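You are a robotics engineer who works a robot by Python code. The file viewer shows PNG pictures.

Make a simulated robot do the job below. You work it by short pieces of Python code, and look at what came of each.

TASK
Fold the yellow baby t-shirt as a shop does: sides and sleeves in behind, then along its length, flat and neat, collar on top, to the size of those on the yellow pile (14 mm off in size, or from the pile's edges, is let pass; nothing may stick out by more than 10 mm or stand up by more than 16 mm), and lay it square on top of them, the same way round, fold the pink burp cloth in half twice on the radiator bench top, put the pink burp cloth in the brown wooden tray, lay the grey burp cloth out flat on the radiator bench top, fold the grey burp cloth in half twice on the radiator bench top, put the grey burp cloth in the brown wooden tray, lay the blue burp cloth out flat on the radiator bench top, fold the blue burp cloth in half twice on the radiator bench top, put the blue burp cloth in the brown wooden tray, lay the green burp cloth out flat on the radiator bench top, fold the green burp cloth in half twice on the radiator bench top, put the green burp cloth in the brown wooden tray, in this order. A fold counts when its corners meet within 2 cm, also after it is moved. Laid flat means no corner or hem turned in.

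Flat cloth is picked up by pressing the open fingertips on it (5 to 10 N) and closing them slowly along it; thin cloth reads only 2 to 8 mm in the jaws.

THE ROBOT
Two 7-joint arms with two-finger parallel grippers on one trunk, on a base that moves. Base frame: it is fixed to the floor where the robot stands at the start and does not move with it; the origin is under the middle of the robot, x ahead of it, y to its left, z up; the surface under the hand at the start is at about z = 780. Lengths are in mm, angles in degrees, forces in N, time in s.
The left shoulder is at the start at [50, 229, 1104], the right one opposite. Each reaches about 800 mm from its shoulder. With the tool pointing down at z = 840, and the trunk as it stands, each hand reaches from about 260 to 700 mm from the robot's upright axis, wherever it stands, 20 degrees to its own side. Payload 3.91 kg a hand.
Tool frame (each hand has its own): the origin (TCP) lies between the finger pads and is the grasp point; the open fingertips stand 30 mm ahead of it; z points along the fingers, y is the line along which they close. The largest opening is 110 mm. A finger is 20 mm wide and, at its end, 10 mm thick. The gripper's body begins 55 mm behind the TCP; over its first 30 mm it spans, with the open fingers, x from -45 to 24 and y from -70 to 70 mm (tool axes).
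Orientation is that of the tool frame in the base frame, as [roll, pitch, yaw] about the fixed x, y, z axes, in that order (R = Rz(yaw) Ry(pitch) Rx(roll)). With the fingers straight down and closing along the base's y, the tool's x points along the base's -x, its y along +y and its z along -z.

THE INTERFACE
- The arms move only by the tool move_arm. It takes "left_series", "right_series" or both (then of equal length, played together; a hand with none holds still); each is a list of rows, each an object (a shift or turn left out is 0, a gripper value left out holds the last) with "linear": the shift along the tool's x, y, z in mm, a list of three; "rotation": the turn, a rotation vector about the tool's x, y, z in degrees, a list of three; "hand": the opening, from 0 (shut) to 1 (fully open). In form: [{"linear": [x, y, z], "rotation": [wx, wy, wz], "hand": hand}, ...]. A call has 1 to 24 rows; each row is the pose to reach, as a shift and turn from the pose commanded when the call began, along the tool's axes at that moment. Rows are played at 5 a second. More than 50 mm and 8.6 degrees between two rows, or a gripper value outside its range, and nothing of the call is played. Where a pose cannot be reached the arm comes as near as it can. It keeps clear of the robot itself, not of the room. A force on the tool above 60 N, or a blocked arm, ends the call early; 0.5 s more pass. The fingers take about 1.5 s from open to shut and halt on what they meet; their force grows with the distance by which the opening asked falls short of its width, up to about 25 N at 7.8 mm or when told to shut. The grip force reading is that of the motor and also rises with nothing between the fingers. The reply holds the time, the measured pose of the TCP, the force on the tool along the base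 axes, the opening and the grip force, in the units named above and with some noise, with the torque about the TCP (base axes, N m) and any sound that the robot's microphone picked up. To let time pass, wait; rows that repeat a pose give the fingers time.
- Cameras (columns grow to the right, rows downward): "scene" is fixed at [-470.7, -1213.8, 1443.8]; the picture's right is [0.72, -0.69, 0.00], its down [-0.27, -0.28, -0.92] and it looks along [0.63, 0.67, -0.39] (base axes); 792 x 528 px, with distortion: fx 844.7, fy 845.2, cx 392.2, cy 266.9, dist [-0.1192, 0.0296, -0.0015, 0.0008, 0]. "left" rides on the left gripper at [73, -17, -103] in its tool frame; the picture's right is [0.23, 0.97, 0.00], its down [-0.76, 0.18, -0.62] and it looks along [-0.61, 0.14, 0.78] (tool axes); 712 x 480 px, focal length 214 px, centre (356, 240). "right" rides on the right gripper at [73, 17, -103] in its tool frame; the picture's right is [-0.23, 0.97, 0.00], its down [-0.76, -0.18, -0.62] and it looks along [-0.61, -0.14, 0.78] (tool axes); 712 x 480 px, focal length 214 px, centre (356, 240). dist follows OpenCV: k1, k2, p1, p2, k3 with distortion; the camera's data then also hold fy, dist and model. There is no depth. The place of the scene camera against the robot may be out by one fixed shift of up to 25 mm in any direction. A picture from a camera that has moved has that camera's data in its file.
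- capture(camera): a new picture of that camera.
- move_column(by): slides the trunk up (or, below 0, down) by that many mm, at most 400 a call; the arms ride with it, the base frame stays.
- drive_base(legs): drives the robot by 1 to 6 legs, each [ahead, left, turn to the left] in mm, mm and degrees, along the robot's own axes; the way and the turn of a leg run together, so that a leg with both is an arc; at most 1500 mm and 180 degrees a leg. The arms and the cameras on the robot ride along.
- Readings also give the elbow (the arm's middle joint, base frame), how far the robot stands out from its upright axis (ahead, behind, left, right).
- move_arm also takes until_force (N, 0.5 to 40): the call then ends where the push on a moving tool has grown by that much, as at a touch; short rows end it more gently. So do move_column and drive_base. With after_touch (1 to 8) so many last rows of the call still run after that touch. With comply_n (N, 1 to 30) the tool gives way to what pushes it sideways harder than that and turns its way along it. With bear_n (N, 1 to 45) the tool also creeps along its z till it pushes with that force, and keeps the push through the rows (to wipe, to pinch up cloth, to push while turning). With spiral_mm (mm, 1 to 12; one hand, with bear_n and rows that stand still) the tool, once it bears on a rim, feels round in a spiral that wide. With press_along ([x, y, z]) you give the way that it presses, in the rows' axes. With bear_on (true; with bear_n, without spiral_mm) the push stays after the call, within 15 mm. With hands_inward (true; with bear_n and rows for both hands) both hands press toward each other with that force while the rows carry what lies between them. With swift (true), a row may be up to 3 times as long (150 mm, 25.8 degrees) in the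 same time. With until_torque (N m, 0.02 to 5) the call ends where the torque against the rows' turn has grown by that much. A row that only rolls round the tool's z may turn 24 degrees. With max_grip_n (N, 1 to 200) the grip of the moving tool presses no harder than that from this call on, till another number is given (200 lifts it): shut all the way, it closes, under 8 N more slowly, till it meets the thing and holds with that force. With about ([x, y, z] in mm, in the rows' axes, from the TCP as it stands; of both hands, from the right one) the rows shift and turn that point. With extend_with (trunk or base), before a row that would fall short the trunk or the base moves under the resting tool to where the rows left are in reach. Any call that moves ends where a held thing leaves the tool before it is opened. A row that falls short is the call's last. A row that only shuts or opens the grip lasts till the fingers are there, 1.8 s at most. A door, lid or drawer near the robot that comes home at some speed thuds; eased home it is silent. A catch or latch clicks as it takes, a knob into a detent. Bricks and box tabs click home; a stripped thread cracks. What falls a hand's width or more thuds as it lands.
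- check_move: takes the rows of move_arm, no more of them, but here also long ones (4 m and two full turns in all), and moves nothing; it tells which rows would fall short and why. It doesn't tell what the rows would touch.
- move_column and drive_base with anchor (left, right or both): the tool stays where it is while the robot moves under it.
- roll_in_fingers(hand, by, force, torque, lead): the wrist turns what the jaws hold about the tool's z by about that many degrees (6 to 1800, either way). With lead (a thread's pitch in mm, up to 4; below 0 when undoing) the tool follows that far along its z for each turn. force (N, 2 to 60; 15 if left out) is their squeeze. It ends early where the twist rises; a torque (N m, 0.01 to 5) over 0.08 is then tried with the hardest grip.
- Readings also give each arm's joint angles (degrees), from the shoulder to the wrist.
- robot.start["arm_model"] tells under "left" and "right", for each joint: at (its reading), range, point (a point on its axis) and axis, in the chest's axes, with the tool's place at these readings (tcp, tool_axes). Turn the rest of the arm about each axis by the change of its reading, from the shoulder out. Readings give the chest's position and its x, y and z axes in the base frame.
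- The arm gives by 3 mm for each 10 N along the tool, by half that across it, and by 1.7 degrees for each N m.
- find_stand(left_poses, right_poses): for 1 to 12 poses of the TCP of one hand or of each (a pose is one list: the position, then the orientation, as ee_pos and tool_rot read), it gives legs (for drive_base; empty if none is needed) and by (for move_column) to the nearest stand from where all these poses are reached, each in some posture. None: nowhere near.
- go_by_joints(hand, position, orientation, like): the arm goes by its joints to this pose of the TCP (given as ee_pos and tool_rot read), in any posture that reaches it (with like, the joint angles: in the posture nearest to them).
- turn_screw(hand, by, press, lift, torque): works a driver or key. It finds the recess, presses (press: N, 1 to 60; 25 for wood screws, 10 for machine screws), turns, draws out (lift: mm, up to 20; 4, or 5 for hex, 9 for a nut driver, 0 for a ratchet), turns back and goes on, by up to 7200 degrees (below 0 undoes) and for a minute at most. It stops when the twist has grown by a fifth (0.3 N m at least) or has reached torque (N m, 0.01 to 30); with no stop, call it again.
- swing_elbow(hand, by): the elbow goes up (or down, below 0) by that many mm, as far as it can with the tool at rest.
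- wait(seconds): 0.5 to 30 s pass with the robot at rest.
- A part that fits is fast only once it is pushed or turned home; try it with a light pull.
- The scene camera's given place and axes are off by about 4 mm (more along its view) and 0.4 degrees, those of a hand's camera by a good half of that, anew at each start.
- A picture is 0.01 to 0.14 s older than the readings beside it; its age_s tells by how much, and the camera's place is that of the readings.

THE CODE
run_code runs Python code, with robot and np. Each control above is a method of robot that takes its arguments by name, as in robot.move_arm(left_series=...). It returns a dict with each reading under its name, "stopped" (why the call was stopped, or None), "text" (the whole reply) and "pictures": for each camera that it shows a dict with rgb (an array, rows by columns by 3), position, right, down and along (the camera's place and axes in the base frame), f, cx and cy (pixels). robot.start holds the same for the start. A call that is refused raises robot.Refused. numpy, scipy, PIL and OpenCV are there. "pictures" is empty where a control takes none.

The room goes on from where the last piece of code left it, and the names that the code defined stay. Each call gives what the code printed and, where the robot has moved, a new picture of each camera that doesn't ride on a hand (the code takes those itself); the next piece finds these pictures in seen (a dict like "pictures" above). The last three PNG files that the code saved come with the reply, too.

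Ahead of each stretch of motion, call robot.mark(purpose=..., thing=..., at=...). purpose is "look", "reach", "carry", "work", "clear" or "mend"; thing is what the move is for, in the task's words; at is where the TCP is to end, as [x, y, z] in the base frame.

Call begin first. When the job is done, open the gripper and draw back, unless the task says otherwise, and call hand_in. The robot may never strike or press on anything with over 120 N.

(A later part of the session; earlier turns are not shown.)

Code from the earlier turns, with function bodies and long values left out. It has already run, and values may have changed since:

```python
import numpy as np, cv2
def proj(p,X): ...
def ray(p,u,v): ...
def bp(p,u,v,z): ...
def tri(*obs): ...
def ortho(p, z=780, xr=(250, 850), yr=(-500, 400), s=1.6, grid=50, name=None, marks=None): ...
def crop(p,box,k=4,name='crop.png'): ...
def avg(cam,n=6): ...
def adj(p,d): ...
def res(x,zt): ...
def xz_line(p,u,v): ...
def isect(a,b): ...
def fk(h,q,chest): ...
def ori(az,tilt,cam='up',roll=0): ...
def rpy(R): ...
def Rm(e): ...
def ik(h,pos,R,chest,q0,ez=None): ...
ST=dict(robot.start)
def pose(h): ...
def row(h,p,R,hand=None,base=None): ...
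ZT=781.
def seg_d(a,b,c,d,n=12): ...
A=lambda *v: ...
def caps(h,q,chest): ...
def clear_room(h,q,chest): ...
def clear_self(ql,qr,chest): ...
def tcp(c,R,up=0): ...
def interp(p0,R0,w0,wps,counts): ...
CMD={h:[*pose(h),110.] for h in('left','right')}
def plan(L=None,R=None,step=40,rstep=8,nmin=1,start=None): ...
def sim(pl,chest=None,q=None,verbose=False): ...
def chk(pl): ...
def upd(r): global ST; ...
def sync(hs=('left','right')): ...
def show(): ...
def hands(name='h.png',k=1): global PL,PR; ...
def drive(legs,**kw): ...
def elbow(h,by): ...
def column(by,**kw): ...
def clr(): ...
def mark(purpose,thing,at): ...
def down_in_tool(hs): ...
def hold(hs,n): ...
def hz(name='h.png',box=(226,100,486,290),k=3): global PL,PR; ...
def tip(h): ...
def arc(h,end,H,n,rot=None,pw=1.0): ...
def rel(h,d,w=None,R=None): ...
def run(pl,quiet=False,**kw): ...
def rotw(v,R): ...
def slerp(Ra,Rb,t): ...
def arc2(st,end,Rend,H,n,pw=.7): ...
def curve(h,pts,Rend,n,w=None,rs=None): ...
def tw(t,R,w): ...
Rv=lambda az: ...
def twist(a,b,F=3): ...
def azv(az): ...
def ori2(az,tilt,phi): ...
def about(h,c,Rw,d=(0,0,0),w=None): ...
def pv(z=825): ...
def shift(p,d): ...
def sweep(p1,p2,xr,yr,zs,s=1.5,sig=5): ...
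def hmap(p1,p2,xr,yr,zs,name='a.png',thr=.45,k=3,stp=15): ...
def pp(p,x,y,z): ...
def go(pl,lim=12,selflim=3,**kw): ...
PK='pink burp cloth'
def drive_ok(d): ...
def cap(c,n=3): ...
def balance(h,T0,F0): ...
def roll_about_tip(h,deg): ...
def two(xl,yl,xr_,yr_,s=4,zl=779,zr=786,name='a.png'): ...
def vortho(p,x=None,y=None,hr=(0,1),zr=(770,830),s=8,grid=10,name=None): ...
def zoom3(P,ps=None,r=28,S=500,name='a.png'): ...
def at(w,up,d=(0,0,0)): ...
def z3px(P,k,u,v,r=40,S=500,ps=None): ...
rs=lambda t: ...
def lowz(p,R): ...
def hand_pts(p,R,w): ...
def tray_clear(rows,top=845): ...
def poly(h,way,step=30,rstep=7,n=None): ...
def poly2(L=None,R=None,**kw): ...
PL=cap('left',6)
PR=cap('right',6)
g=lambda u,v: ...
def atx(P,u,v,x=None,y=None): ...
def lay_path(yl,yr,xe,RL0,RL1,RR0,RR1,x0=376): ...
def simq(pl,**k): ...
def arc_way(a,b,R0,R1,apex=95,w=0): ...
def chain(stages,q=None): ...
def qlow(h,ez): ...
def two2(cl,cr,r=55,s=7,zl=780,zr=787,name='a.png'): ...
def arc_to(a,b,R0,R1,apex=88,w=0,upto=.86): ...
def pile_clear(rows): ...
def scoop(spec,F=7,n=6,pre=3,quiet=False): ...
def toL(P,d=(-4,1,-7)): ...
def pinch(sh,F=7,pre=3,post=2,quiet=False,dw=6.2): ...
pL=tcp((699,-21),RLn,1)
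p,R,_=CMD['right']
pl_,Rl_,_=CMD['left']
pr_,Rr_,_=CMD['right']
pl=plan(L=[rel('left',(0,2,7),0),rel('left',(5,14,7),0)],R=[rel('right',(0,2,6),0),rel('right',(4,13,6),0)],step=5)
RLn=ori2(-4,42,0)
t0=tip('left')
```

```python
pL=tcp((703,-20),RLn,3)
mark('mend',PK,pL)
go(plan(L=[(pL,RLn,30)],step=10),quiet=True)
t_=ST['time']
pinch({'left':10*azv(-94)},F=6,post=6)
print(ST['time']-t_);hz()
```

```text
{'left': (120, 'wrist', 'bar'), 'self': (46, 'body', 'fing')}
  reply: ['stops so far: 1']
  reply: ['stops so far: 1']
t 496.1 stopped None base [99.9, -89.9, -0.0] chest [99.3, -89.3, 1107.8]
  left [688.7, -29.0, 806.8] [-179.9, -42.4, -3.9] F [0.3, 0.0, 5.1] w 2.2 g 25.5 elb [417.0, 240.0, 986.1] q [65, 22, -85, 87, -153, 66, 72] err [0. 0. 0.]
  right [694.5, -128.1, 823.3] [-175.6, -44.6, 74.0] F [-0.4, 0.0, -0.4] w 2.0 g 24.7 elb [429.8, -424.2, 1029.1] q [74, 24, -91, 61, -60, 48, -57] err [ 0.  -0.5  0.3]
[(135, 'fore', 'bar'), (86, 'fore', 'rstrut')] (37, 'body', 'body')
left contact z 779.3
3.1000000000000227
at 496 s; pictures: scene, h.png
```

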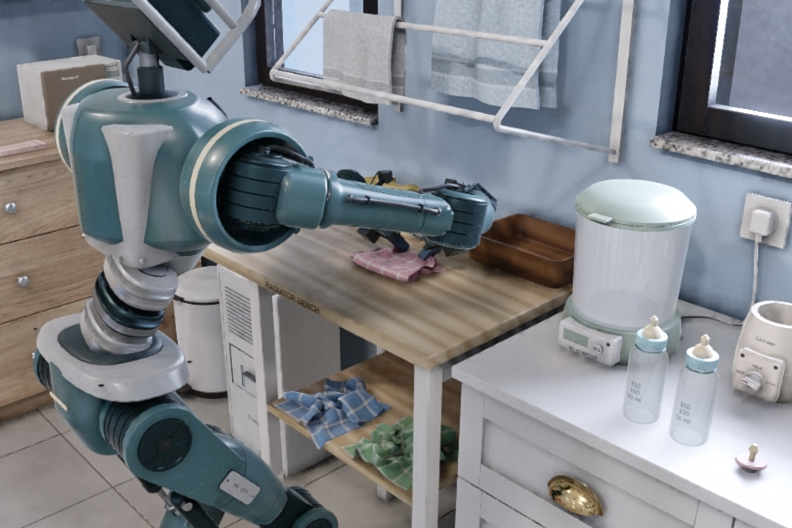

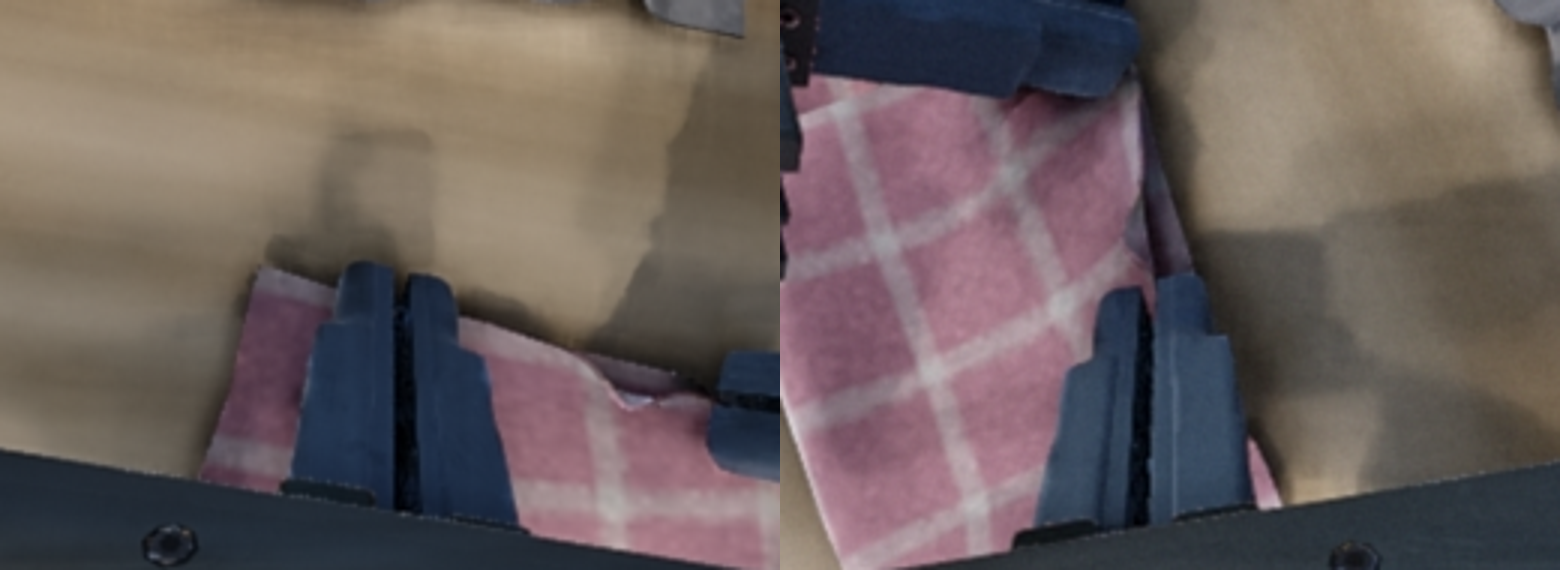

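```python
RLn=ori2(-4,42,-3.5);t0=tip('left')
pL=tcp((704,-21),RLn,3)
mark('mend',PK,pL)
go({'left':poly('left',[(t0+A(0,3,6),RLn,16),(pL+30*RLn[:,2]+A(0,0,8),RLn,30),(pL+30*RLn[:,2]+A(0,0,4),RLn,30),(pL+30*RLn[:,2],RLn,30)],step=8)},quiet=True)
hands();crop(PL,(260,140,460,290),5,'a.png')
pinch({'left':10*azv(-94)},F=6,post=6)
hz()
```

```text
{'left': (121, 'wrist', 'bar'), 'self': (41, 'body', 'body')}
  reply: ['stops so far: 1']
  reply: ['stops so far: 1']
t 500.1 stopped None base [99.9, -89.9, -0.0] chest [99.2, -89.3, 1107.8]
  left [689.7, -28.5, 806.5] [175.7, -41.8, -1.2] F [-0.4, 1.0, 5.3] w 2.2 g 23.0 elb [413.0, 246.0, 982.9] q [64, 24, -84, 87, -151, 64, 71] err [0. 0. 0.]
  right [694.4, -128.0, 823.4] [-175.6, -44.6, 74.1] F [-0.4, -0.3, -0.3] w 2.0 g 25.2 elb [429.8, -424.2, 1029.1] q [74, 24, -91, 61, -60, 48, -57] err [-0.1 -0.4  0.4]
[(134, 'wrist', 'bar'), (85, 'fore', 'rstrut')] (40, 'body', 'body')
left contact z 778.9
at 500 s; pictures: scene, a.png, h.png
```

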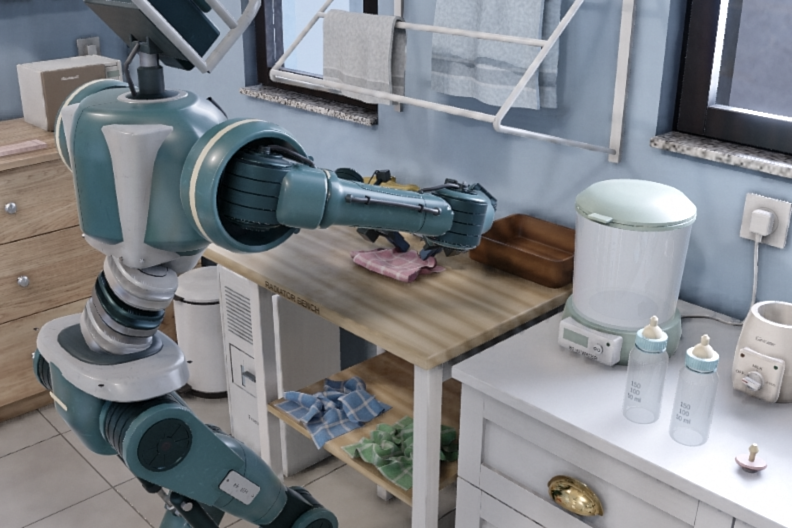

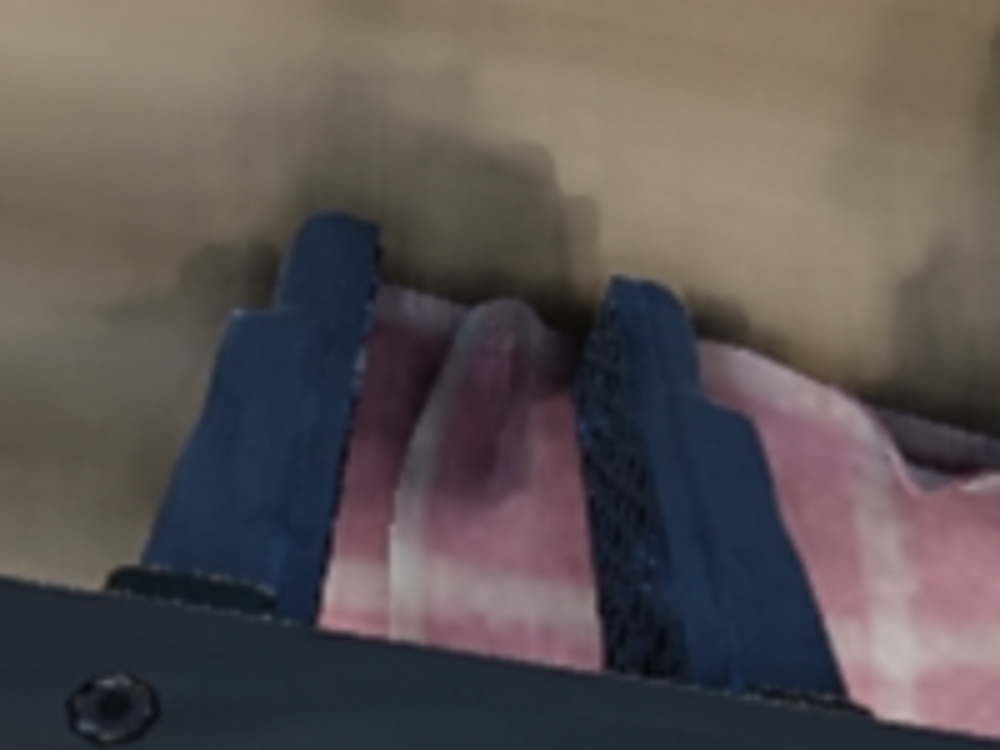

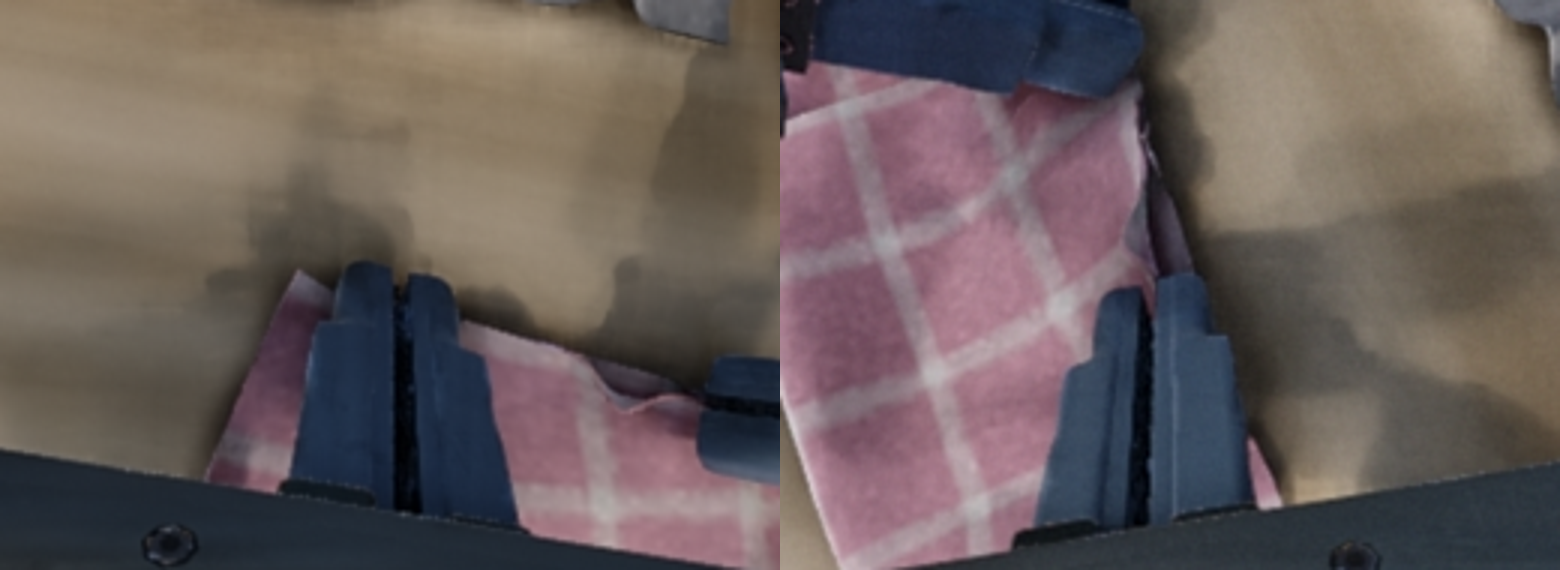

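```python
mark('mend',PK,CMD['left'][0]+A(-4,0,24))
go(plan(L=[rel('left',(-4,2,24),0)],R=[rel('right',(-3,0,15),0)],step=8),quiet=True)
hands();hz(name='a.png');S=cap('scene',2);crop(S,(340,215,470,300),8,'s.png')
```

```text
{'left': (110, 'wrist', 'bar'), 'right': (75, 'fore', 'rstrut'), 'self': (40, 'body', 'body')}
  reply: ['stops so far: 1']
at 501 s; pictures: scene, h.png, a.png, s.png
```

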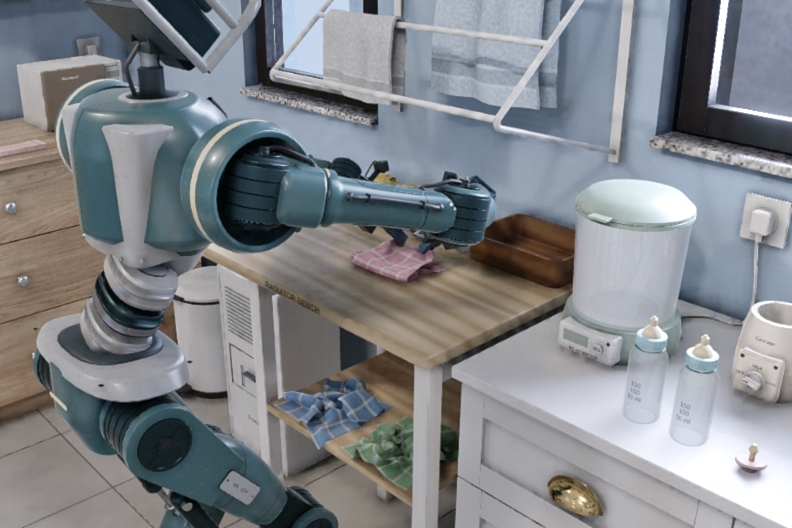

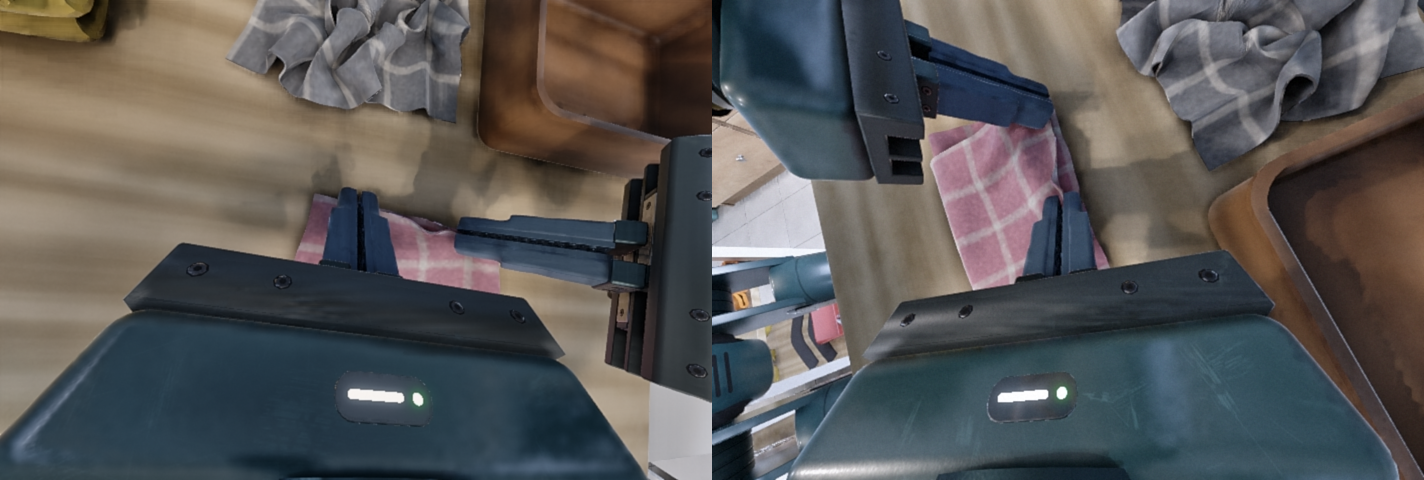

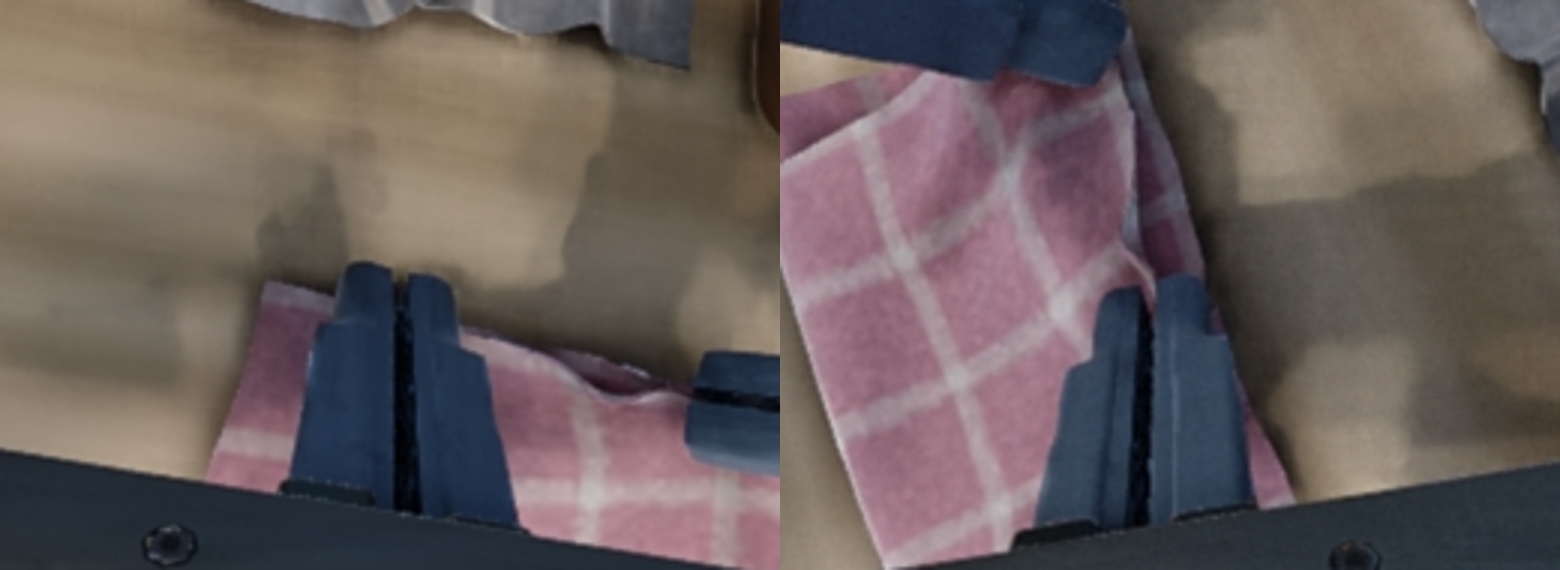

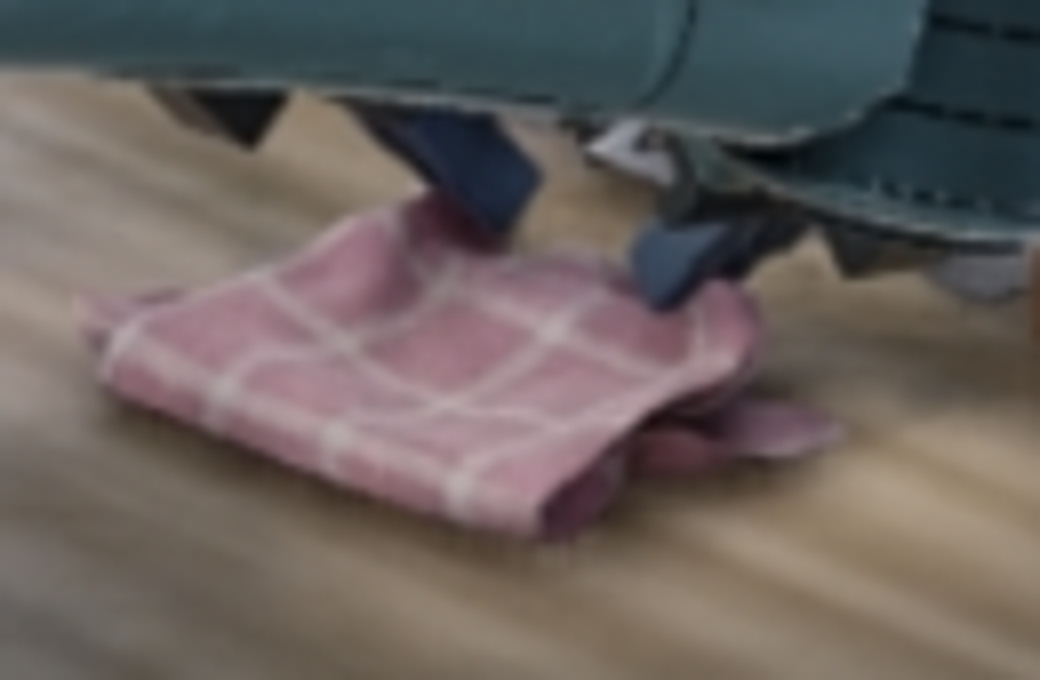

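```python
RLn=ori2(-4,42,-2.5);t0=tip('left');print(t0,tip('right'))
tr=tip('right');Rr=CMD['right'][1]
pl=poly2(L=[((709,-19,791),RLn,0),((709,-17,791),RLn,12),((709,-4,792),RLn,16),((708,-4,808),RLn,36)],
         R=[(tr+A(3,7,-12),Rr,0)]*4,step=8)
mark('mend',PK,pl['left'][-1][0])
go(pl,quiet=True)
hands();two2((690,-10),(695,-110),r=45,s=8,zl=782,zr=791);show()
```

```text
[704.97119132 -29.36400265 804.19457469] [ 695.07666416 -106.77669366  816.70217414]
{'left': (110, 'wrist', 'bar'), 'right': (78, 'fore', 'rstrut'), 'self': (43, 'body', 'fing')}
  reply: ['stops so far: 1']
cams [672.  22. 954.] [ 716. -146.  949.] tips [708.  -4. 808.] [698.1 -99.8 804.7]
t 503.3 stopped None base [99.9, -89.9, -0.0] chest [99.7, -89.4, 1107.8]
  left [687.5, -1.7, 830.1] [176.4, -42.1, -1.7] F [-0.2, -0.2, 0.3] w 36.2 g 0.1 elb [407.0, 270.9, 994.1] q [66, 29, -82, 92, -149, 65, 69] err [-0.5 -0.1 -0.2]
  right [694.4, -120.5, 826.2] [-175.6, -44.6, 74.0] F [-0.4, -0.4, -0.4] w 2.0 g 24.6 elb [431.9, -419.9, 1029.9] q [75, 23, -91, 61, -60, 48, -56] err [-0.1  0.1  0.2]
at 503 s; pictures: scene, h.png, a.png
```

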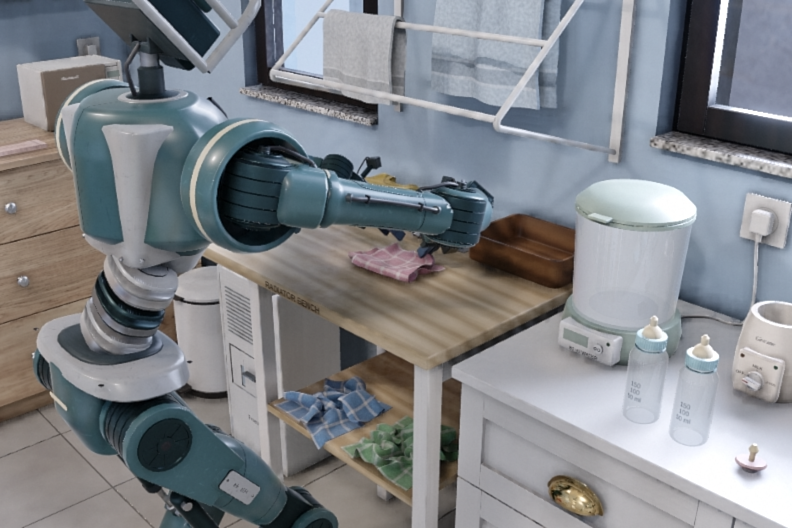

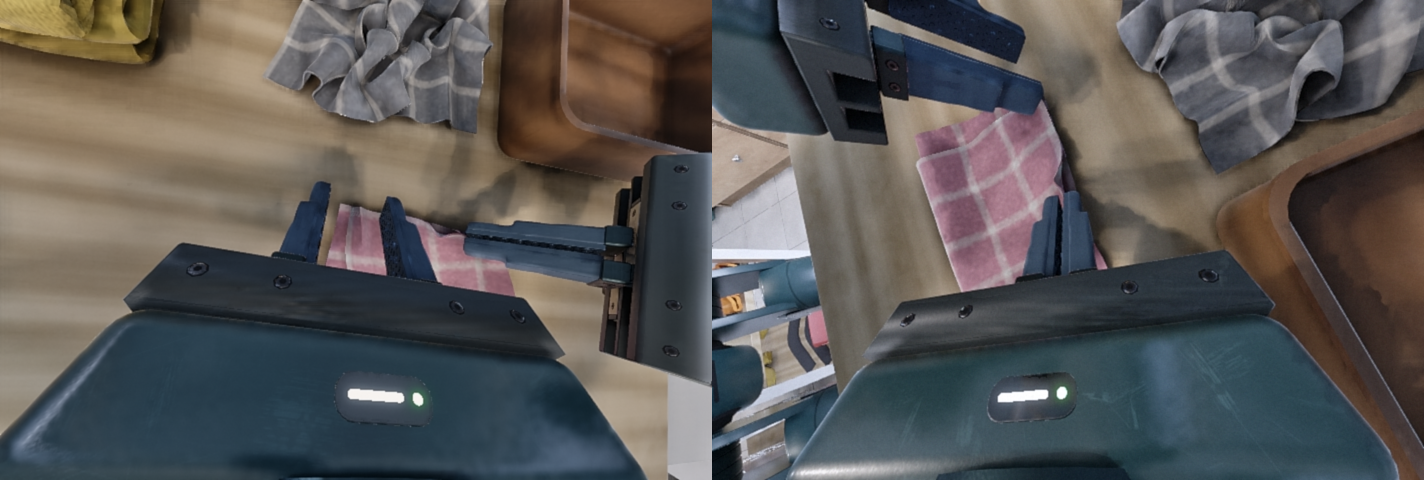

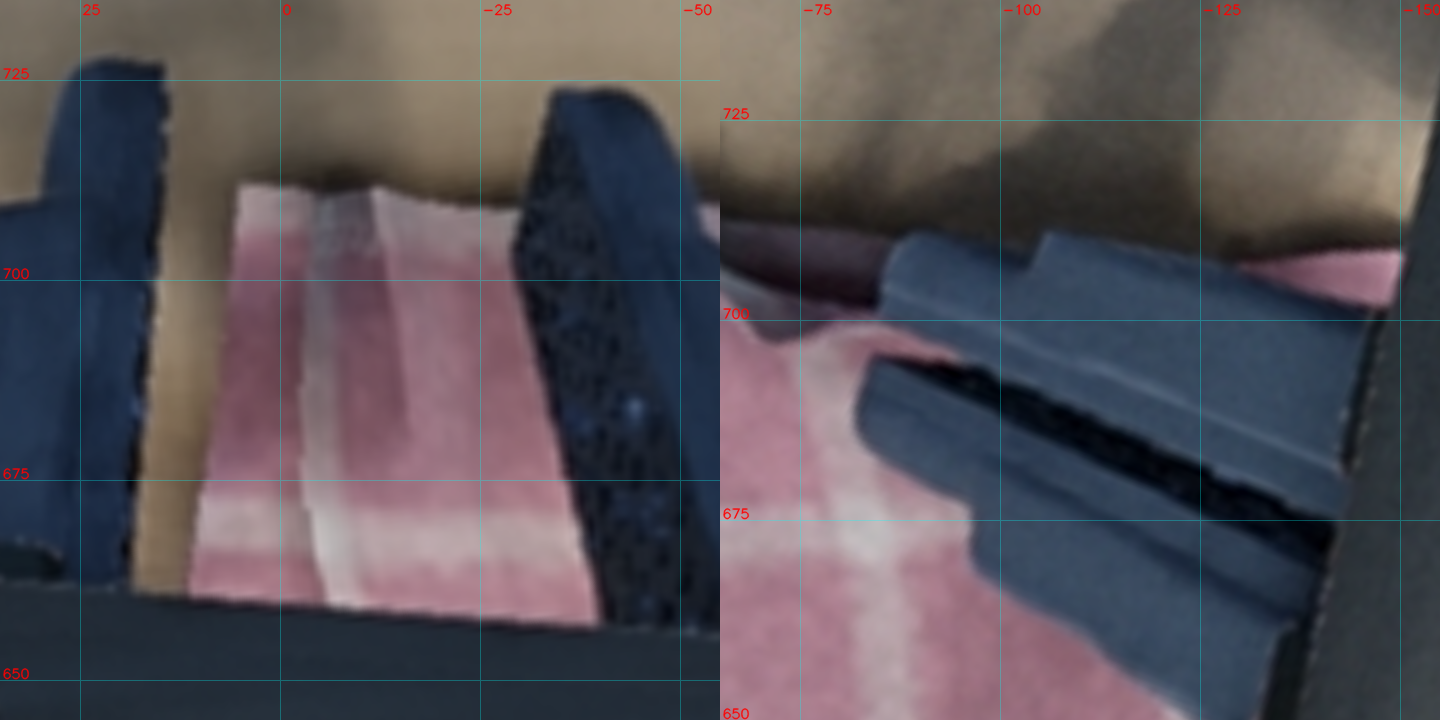

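```python
RLn=ori2(-5,42,-3)
pL=tcp((703,-7),RLn,1)
mark('mend',PK,pL)
go(plan(L=[(pL,RLn,33)],step=10),quiet=True)
pinch({'left':14*azv(-95)},F=7,post=6)
hz()
```

```text
{'left': (117, 'wrist', 'bar'), 'self': (51, 'body', 'fing')}
  reply: ['stops so far: 1']
  reply: ['stops so far: 1']
t 507.2 stopped None base [99.9, -89.9, -0.0] chest [99.0, -89.4, 1107.9]
  left [688.6, -19.2, 805.7] [175.5, -42.6, -2.0] F [-0.6, -0.6, 7.5] w 3.0 g 25.0 elb [407.1, 255.9, 978.8] q [63, 26, -82, 89, -152, 62, 70] err [0. 0. 0.]
  right [694.0, -120.3, 826.6] [-175.6, -44.6, 74.1] F [-0.3, 0.2, -0.4] w 2.0 g 25.2 elb [431.9, -419.9, 1029.9] q [75, 23, -91, 61, -60, 48, -56] err [-0.5  0.3  0.6]
[(137, 'wrist', 'bar'), (84, 'fore', 'rstrut')] (42, 'body', 'fing')
left contact z 778.3
at 507 s; pictures: scene, h.png
```

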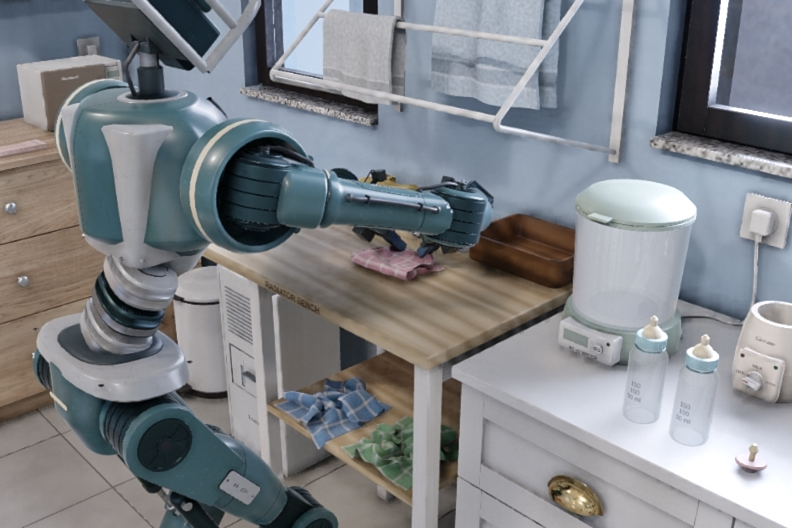

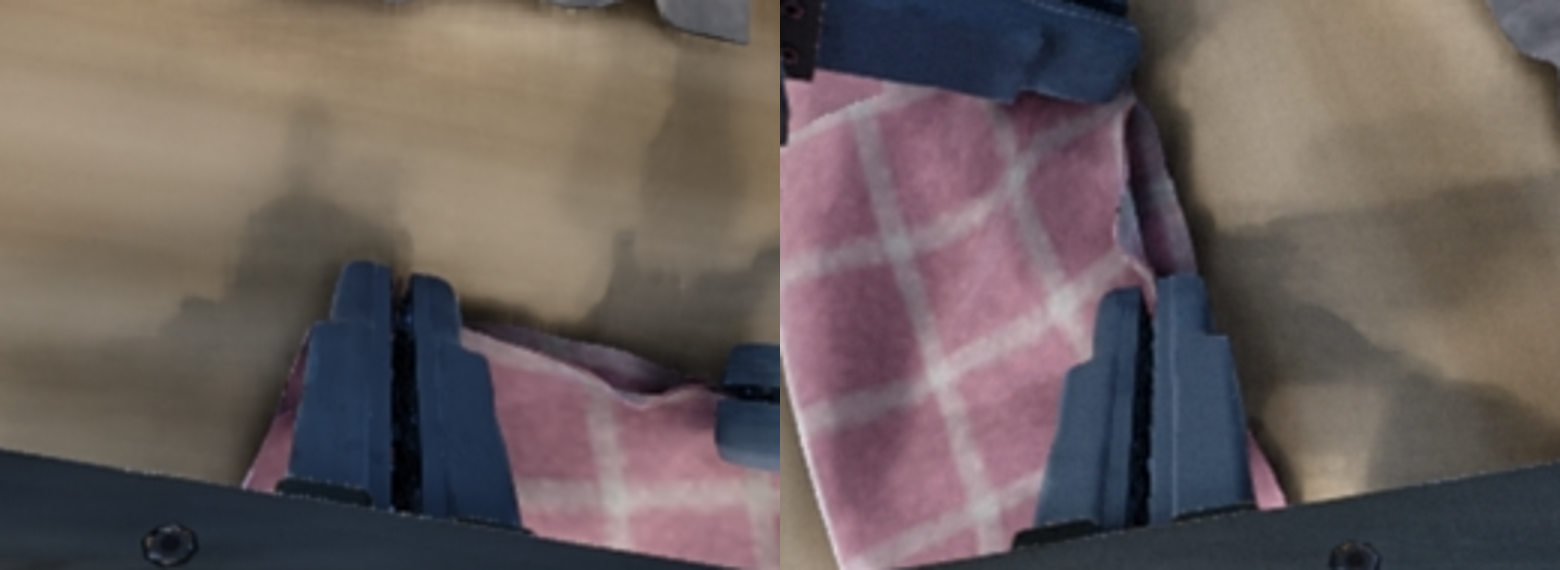

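```python
RL0=CMD['left'][1];RR0=CMD['right'][1]
pl=poly2(L=[((702,-20,815),RL0,0),((655,-20,865),ori(-8,42),0)],R=[((692,-100,826),RR0,0),((648,-100,873),ori(77,45),0)],step=16)
mark('mend',PK,pl['left'][-1][0])
go(pl)
hands();two((590,740),(-180,30),(590,740),(-180,30),s=3.6,zl=782,zr=789);S=cap('scene',2);crop(S,(340,200,470,300),8,'s.png')
```

```text
{'left': (76, 'wrist', 'bar'), 'right': (44, 'fore', 'bar'), 'self': (43, 'body', 'fing')}
  reply: ['stops so far: 1']
t 509.1 stopped None base [99.9, -89.9, -0.0] chest [99.7, -89.3, 1107.8]
  left [634.9, -16.9, 884.7] [-179.9, -41.5, -8.2] F [0.2, -3.0, 0.1] w 3.2 g 25.6 elb [407.1, 283.1, 1010.9] q [69, 31, -80, 107, -146, 77, 68] err [-0.2  0.3 -2.6]
  right [642.6, -120.0, 894.6] [-179.9, -45.2, 76.9] F [-0.4, 2.1, -0.7] w 2.2 g 24.5 elb [416.0, -474.0, 1075.9] q [84, 34, -95, 86, -69, 42, -38] err [-0.6  0.7  0.4]
[(76, 'wrist', 'bar'), (44, 'fore', 'bar')] (45, 'body', 'body')
cams [ 622.    2. 1010.] [ 657. -146. 1019.] tips [655. -20. 865.] [ 648. -100.  873.]
at 509 s; pictures: scene, h.png, a.png, s.png
```

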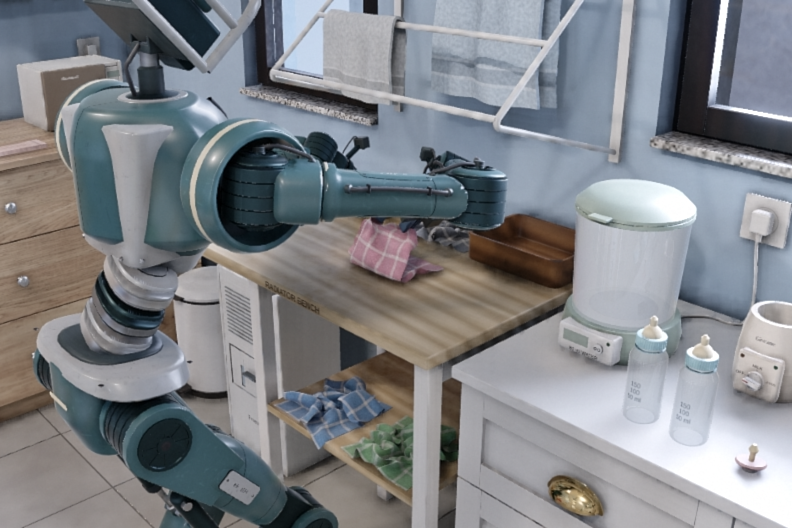

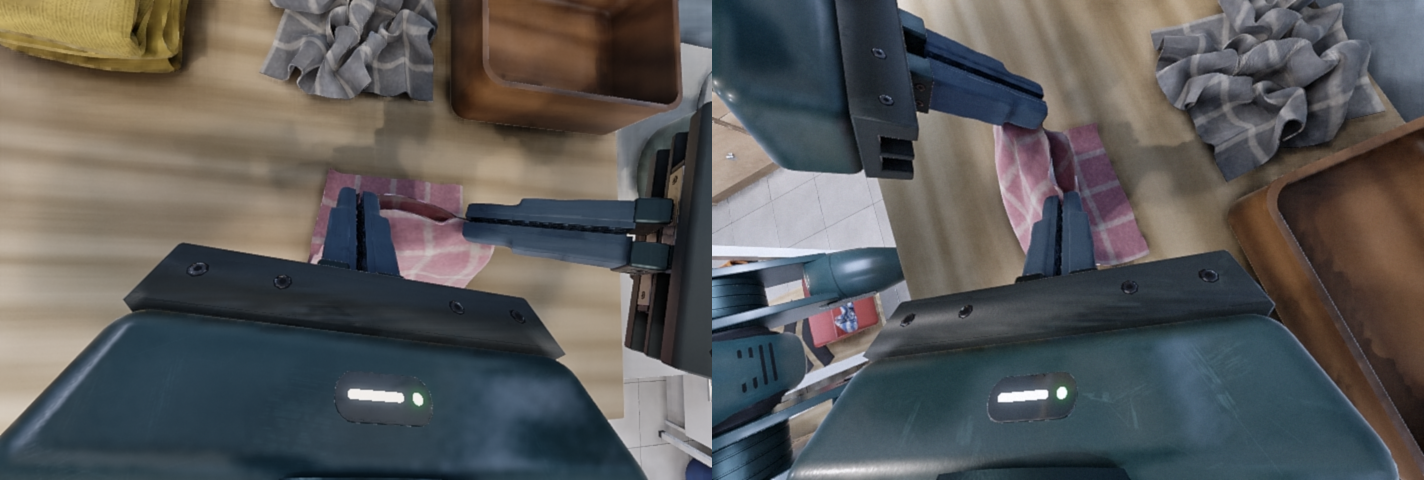

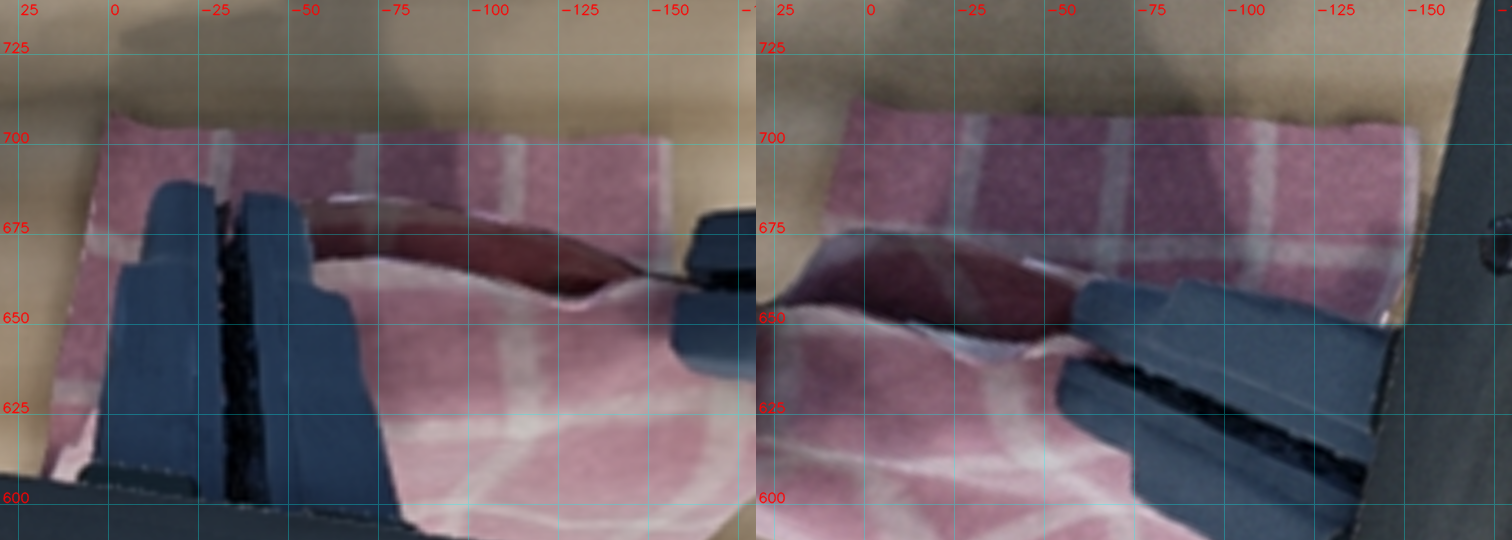

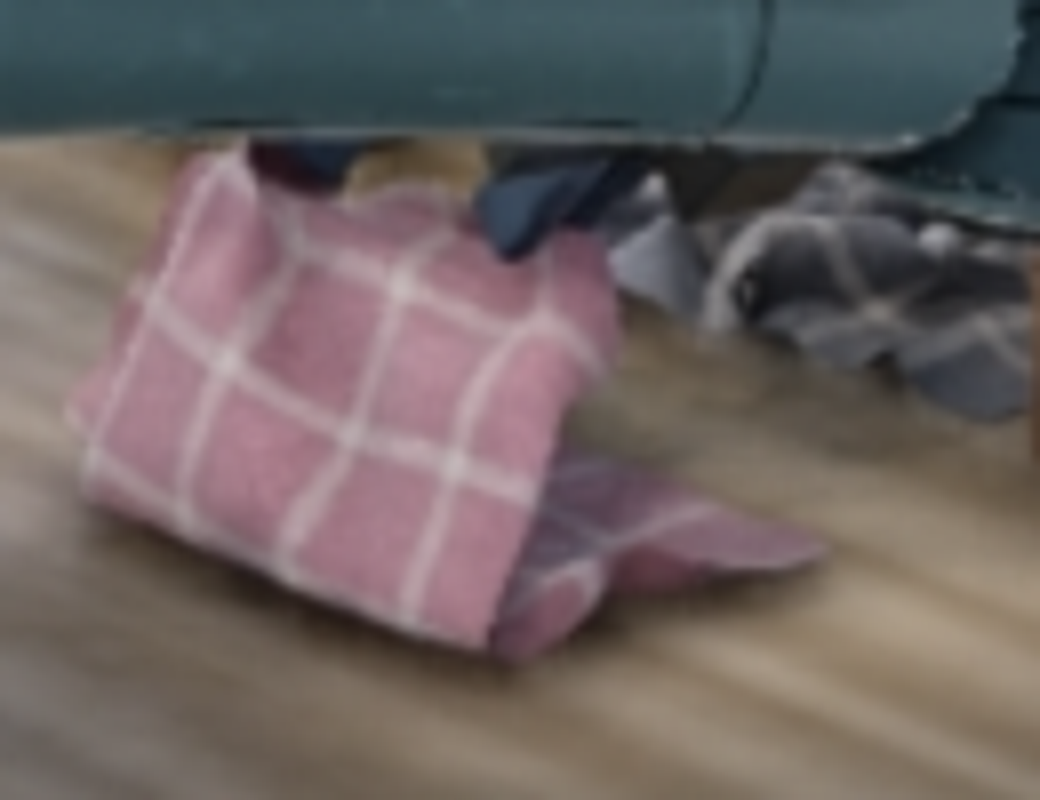

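```python
RLe=ori2(-5,42,-12);RRe=ori2(77,44,6)
pl=poly2(L=[((692,-23,825),ori2(-6,42,-6),0),((705,-24,792),RLe,0)],R=[((685,-100,836),ori2(77,44,3),0),((696,-101,803),RRe,0)],step=14)
mark('mend',PK,pl['left'][-1][0])
go(pl,quiet=True)
pl=poly2(L=[((705,-23,794),RLe,20),((705,-16,812),RLe,26),((690,20,845),ori(-25,42),26),((660,80,860),ori(-55,42),22)],
         R=[((696,-101,805),RRe,16),((698,-102,824),RRe,24),((680,-125,850),ori(48,43),30),((652,-150,850),ori2(4,42,6),36)],step=20)
print(tray_clear(pl['right']))
mark('clear',PK,pl['left'][-1][0])
go(pl)
hands();two((570,740),(-190,30),(570,740),(-190,30),s=3.4,zl=787,zr=794);S=cap('scene',2);crop(S,(340,215,470,300),8,'s.png')
```

```text
{'left': (77, 'wrist', 'bar'), 'right': (46, 'fore', 'rstrut'), 'self': (42, 'fing', 'fing')}
  reply: ['stops so far: 1']
(np.float64(29.8), 0, [755.0, -179.0, 854.0])
{'left': (57, 'wrist', 'bar'), 'right': (51, 'fore', 'rstrut'), 'self': (44, 'fing', 'fing')}
  reply: ['stops so far: 1']
t 514.1 stopped None base [99.9, -90.0, -0.0] chest [99.3, -89.3, 1107.3]
  left [648.8, 97.8, 881.0] [179.4, -42.2, -54.6] F [-0.1, -0.4, 0.2] w 21.8 g 0.0 elb [335.9, 381.0, 1050.1] q [72, 55, -81, 95, -86, 45, -21] err [ 0.3  1.4 -1.3]
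  right [631.9, -153.3, 872.8] [-171.9, -41.8, -1.5] F [0.3, -1.0, 0.1] w 36.5 g 0.0 elb [428.1, -456.1, 1095.1] q [88, 30, -106, 107, -140, 64, 93] err [-0.2  0.4  0.6]
[(57, 'fore', 'lstrut'), (88, 'fore', 'bar')] (165, 'body', 'body')
cams [ 654.  122. 1006.] [ 619. -187.  995.] tips [660.  80. 860.] [ 652. -150.  850.]
at 514 s; pictures: scene, h.png, a.png, s.png
```

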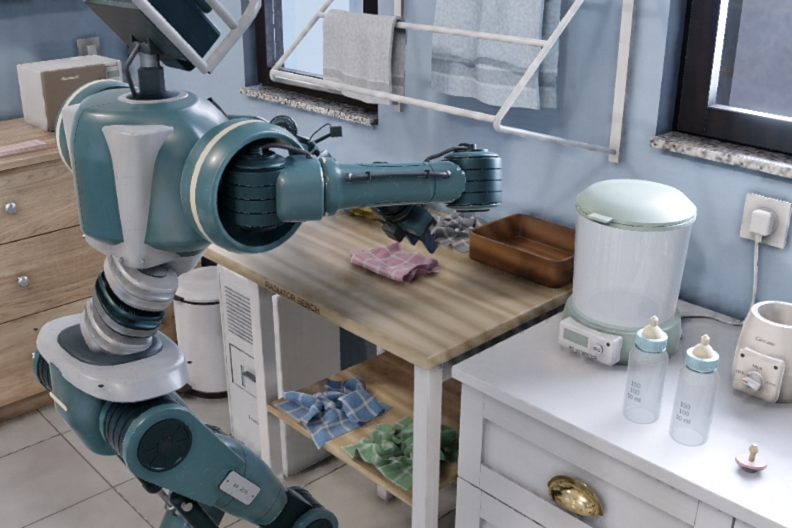

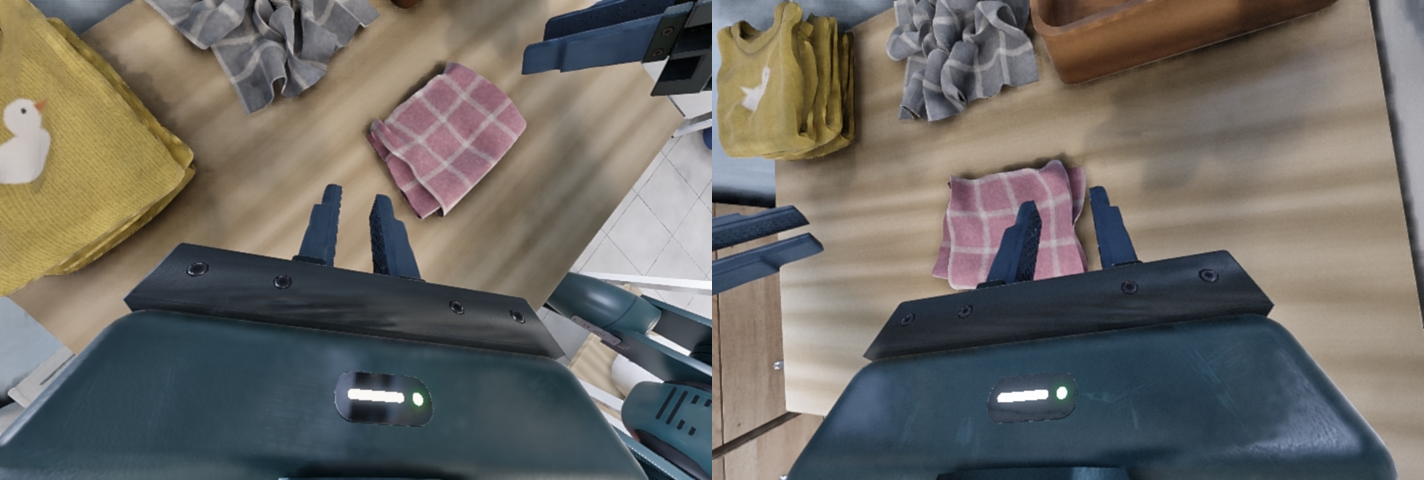

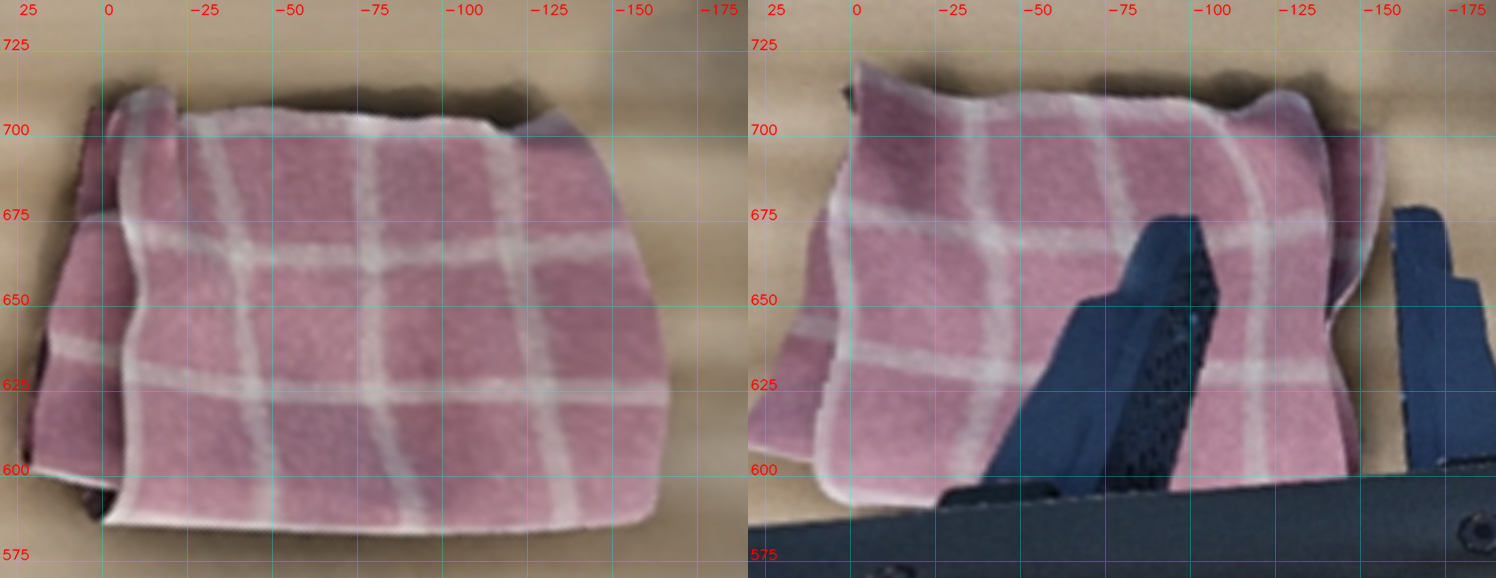

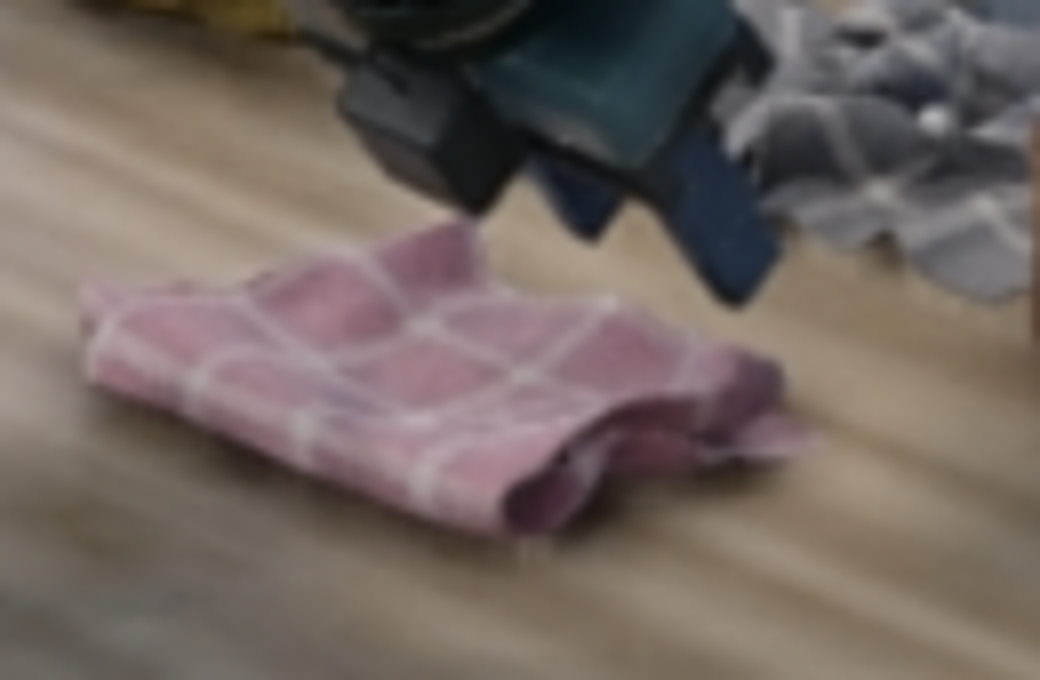

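```python
crop(PL,(355,100,435,180),11,'a.png');crop(PR,(215,150,295,230),11,'b.png');crop(PR,(320,145,400,285),7,'c.png')
```

```text
at 514 s; pictures: a.png, b.png, c.png
```

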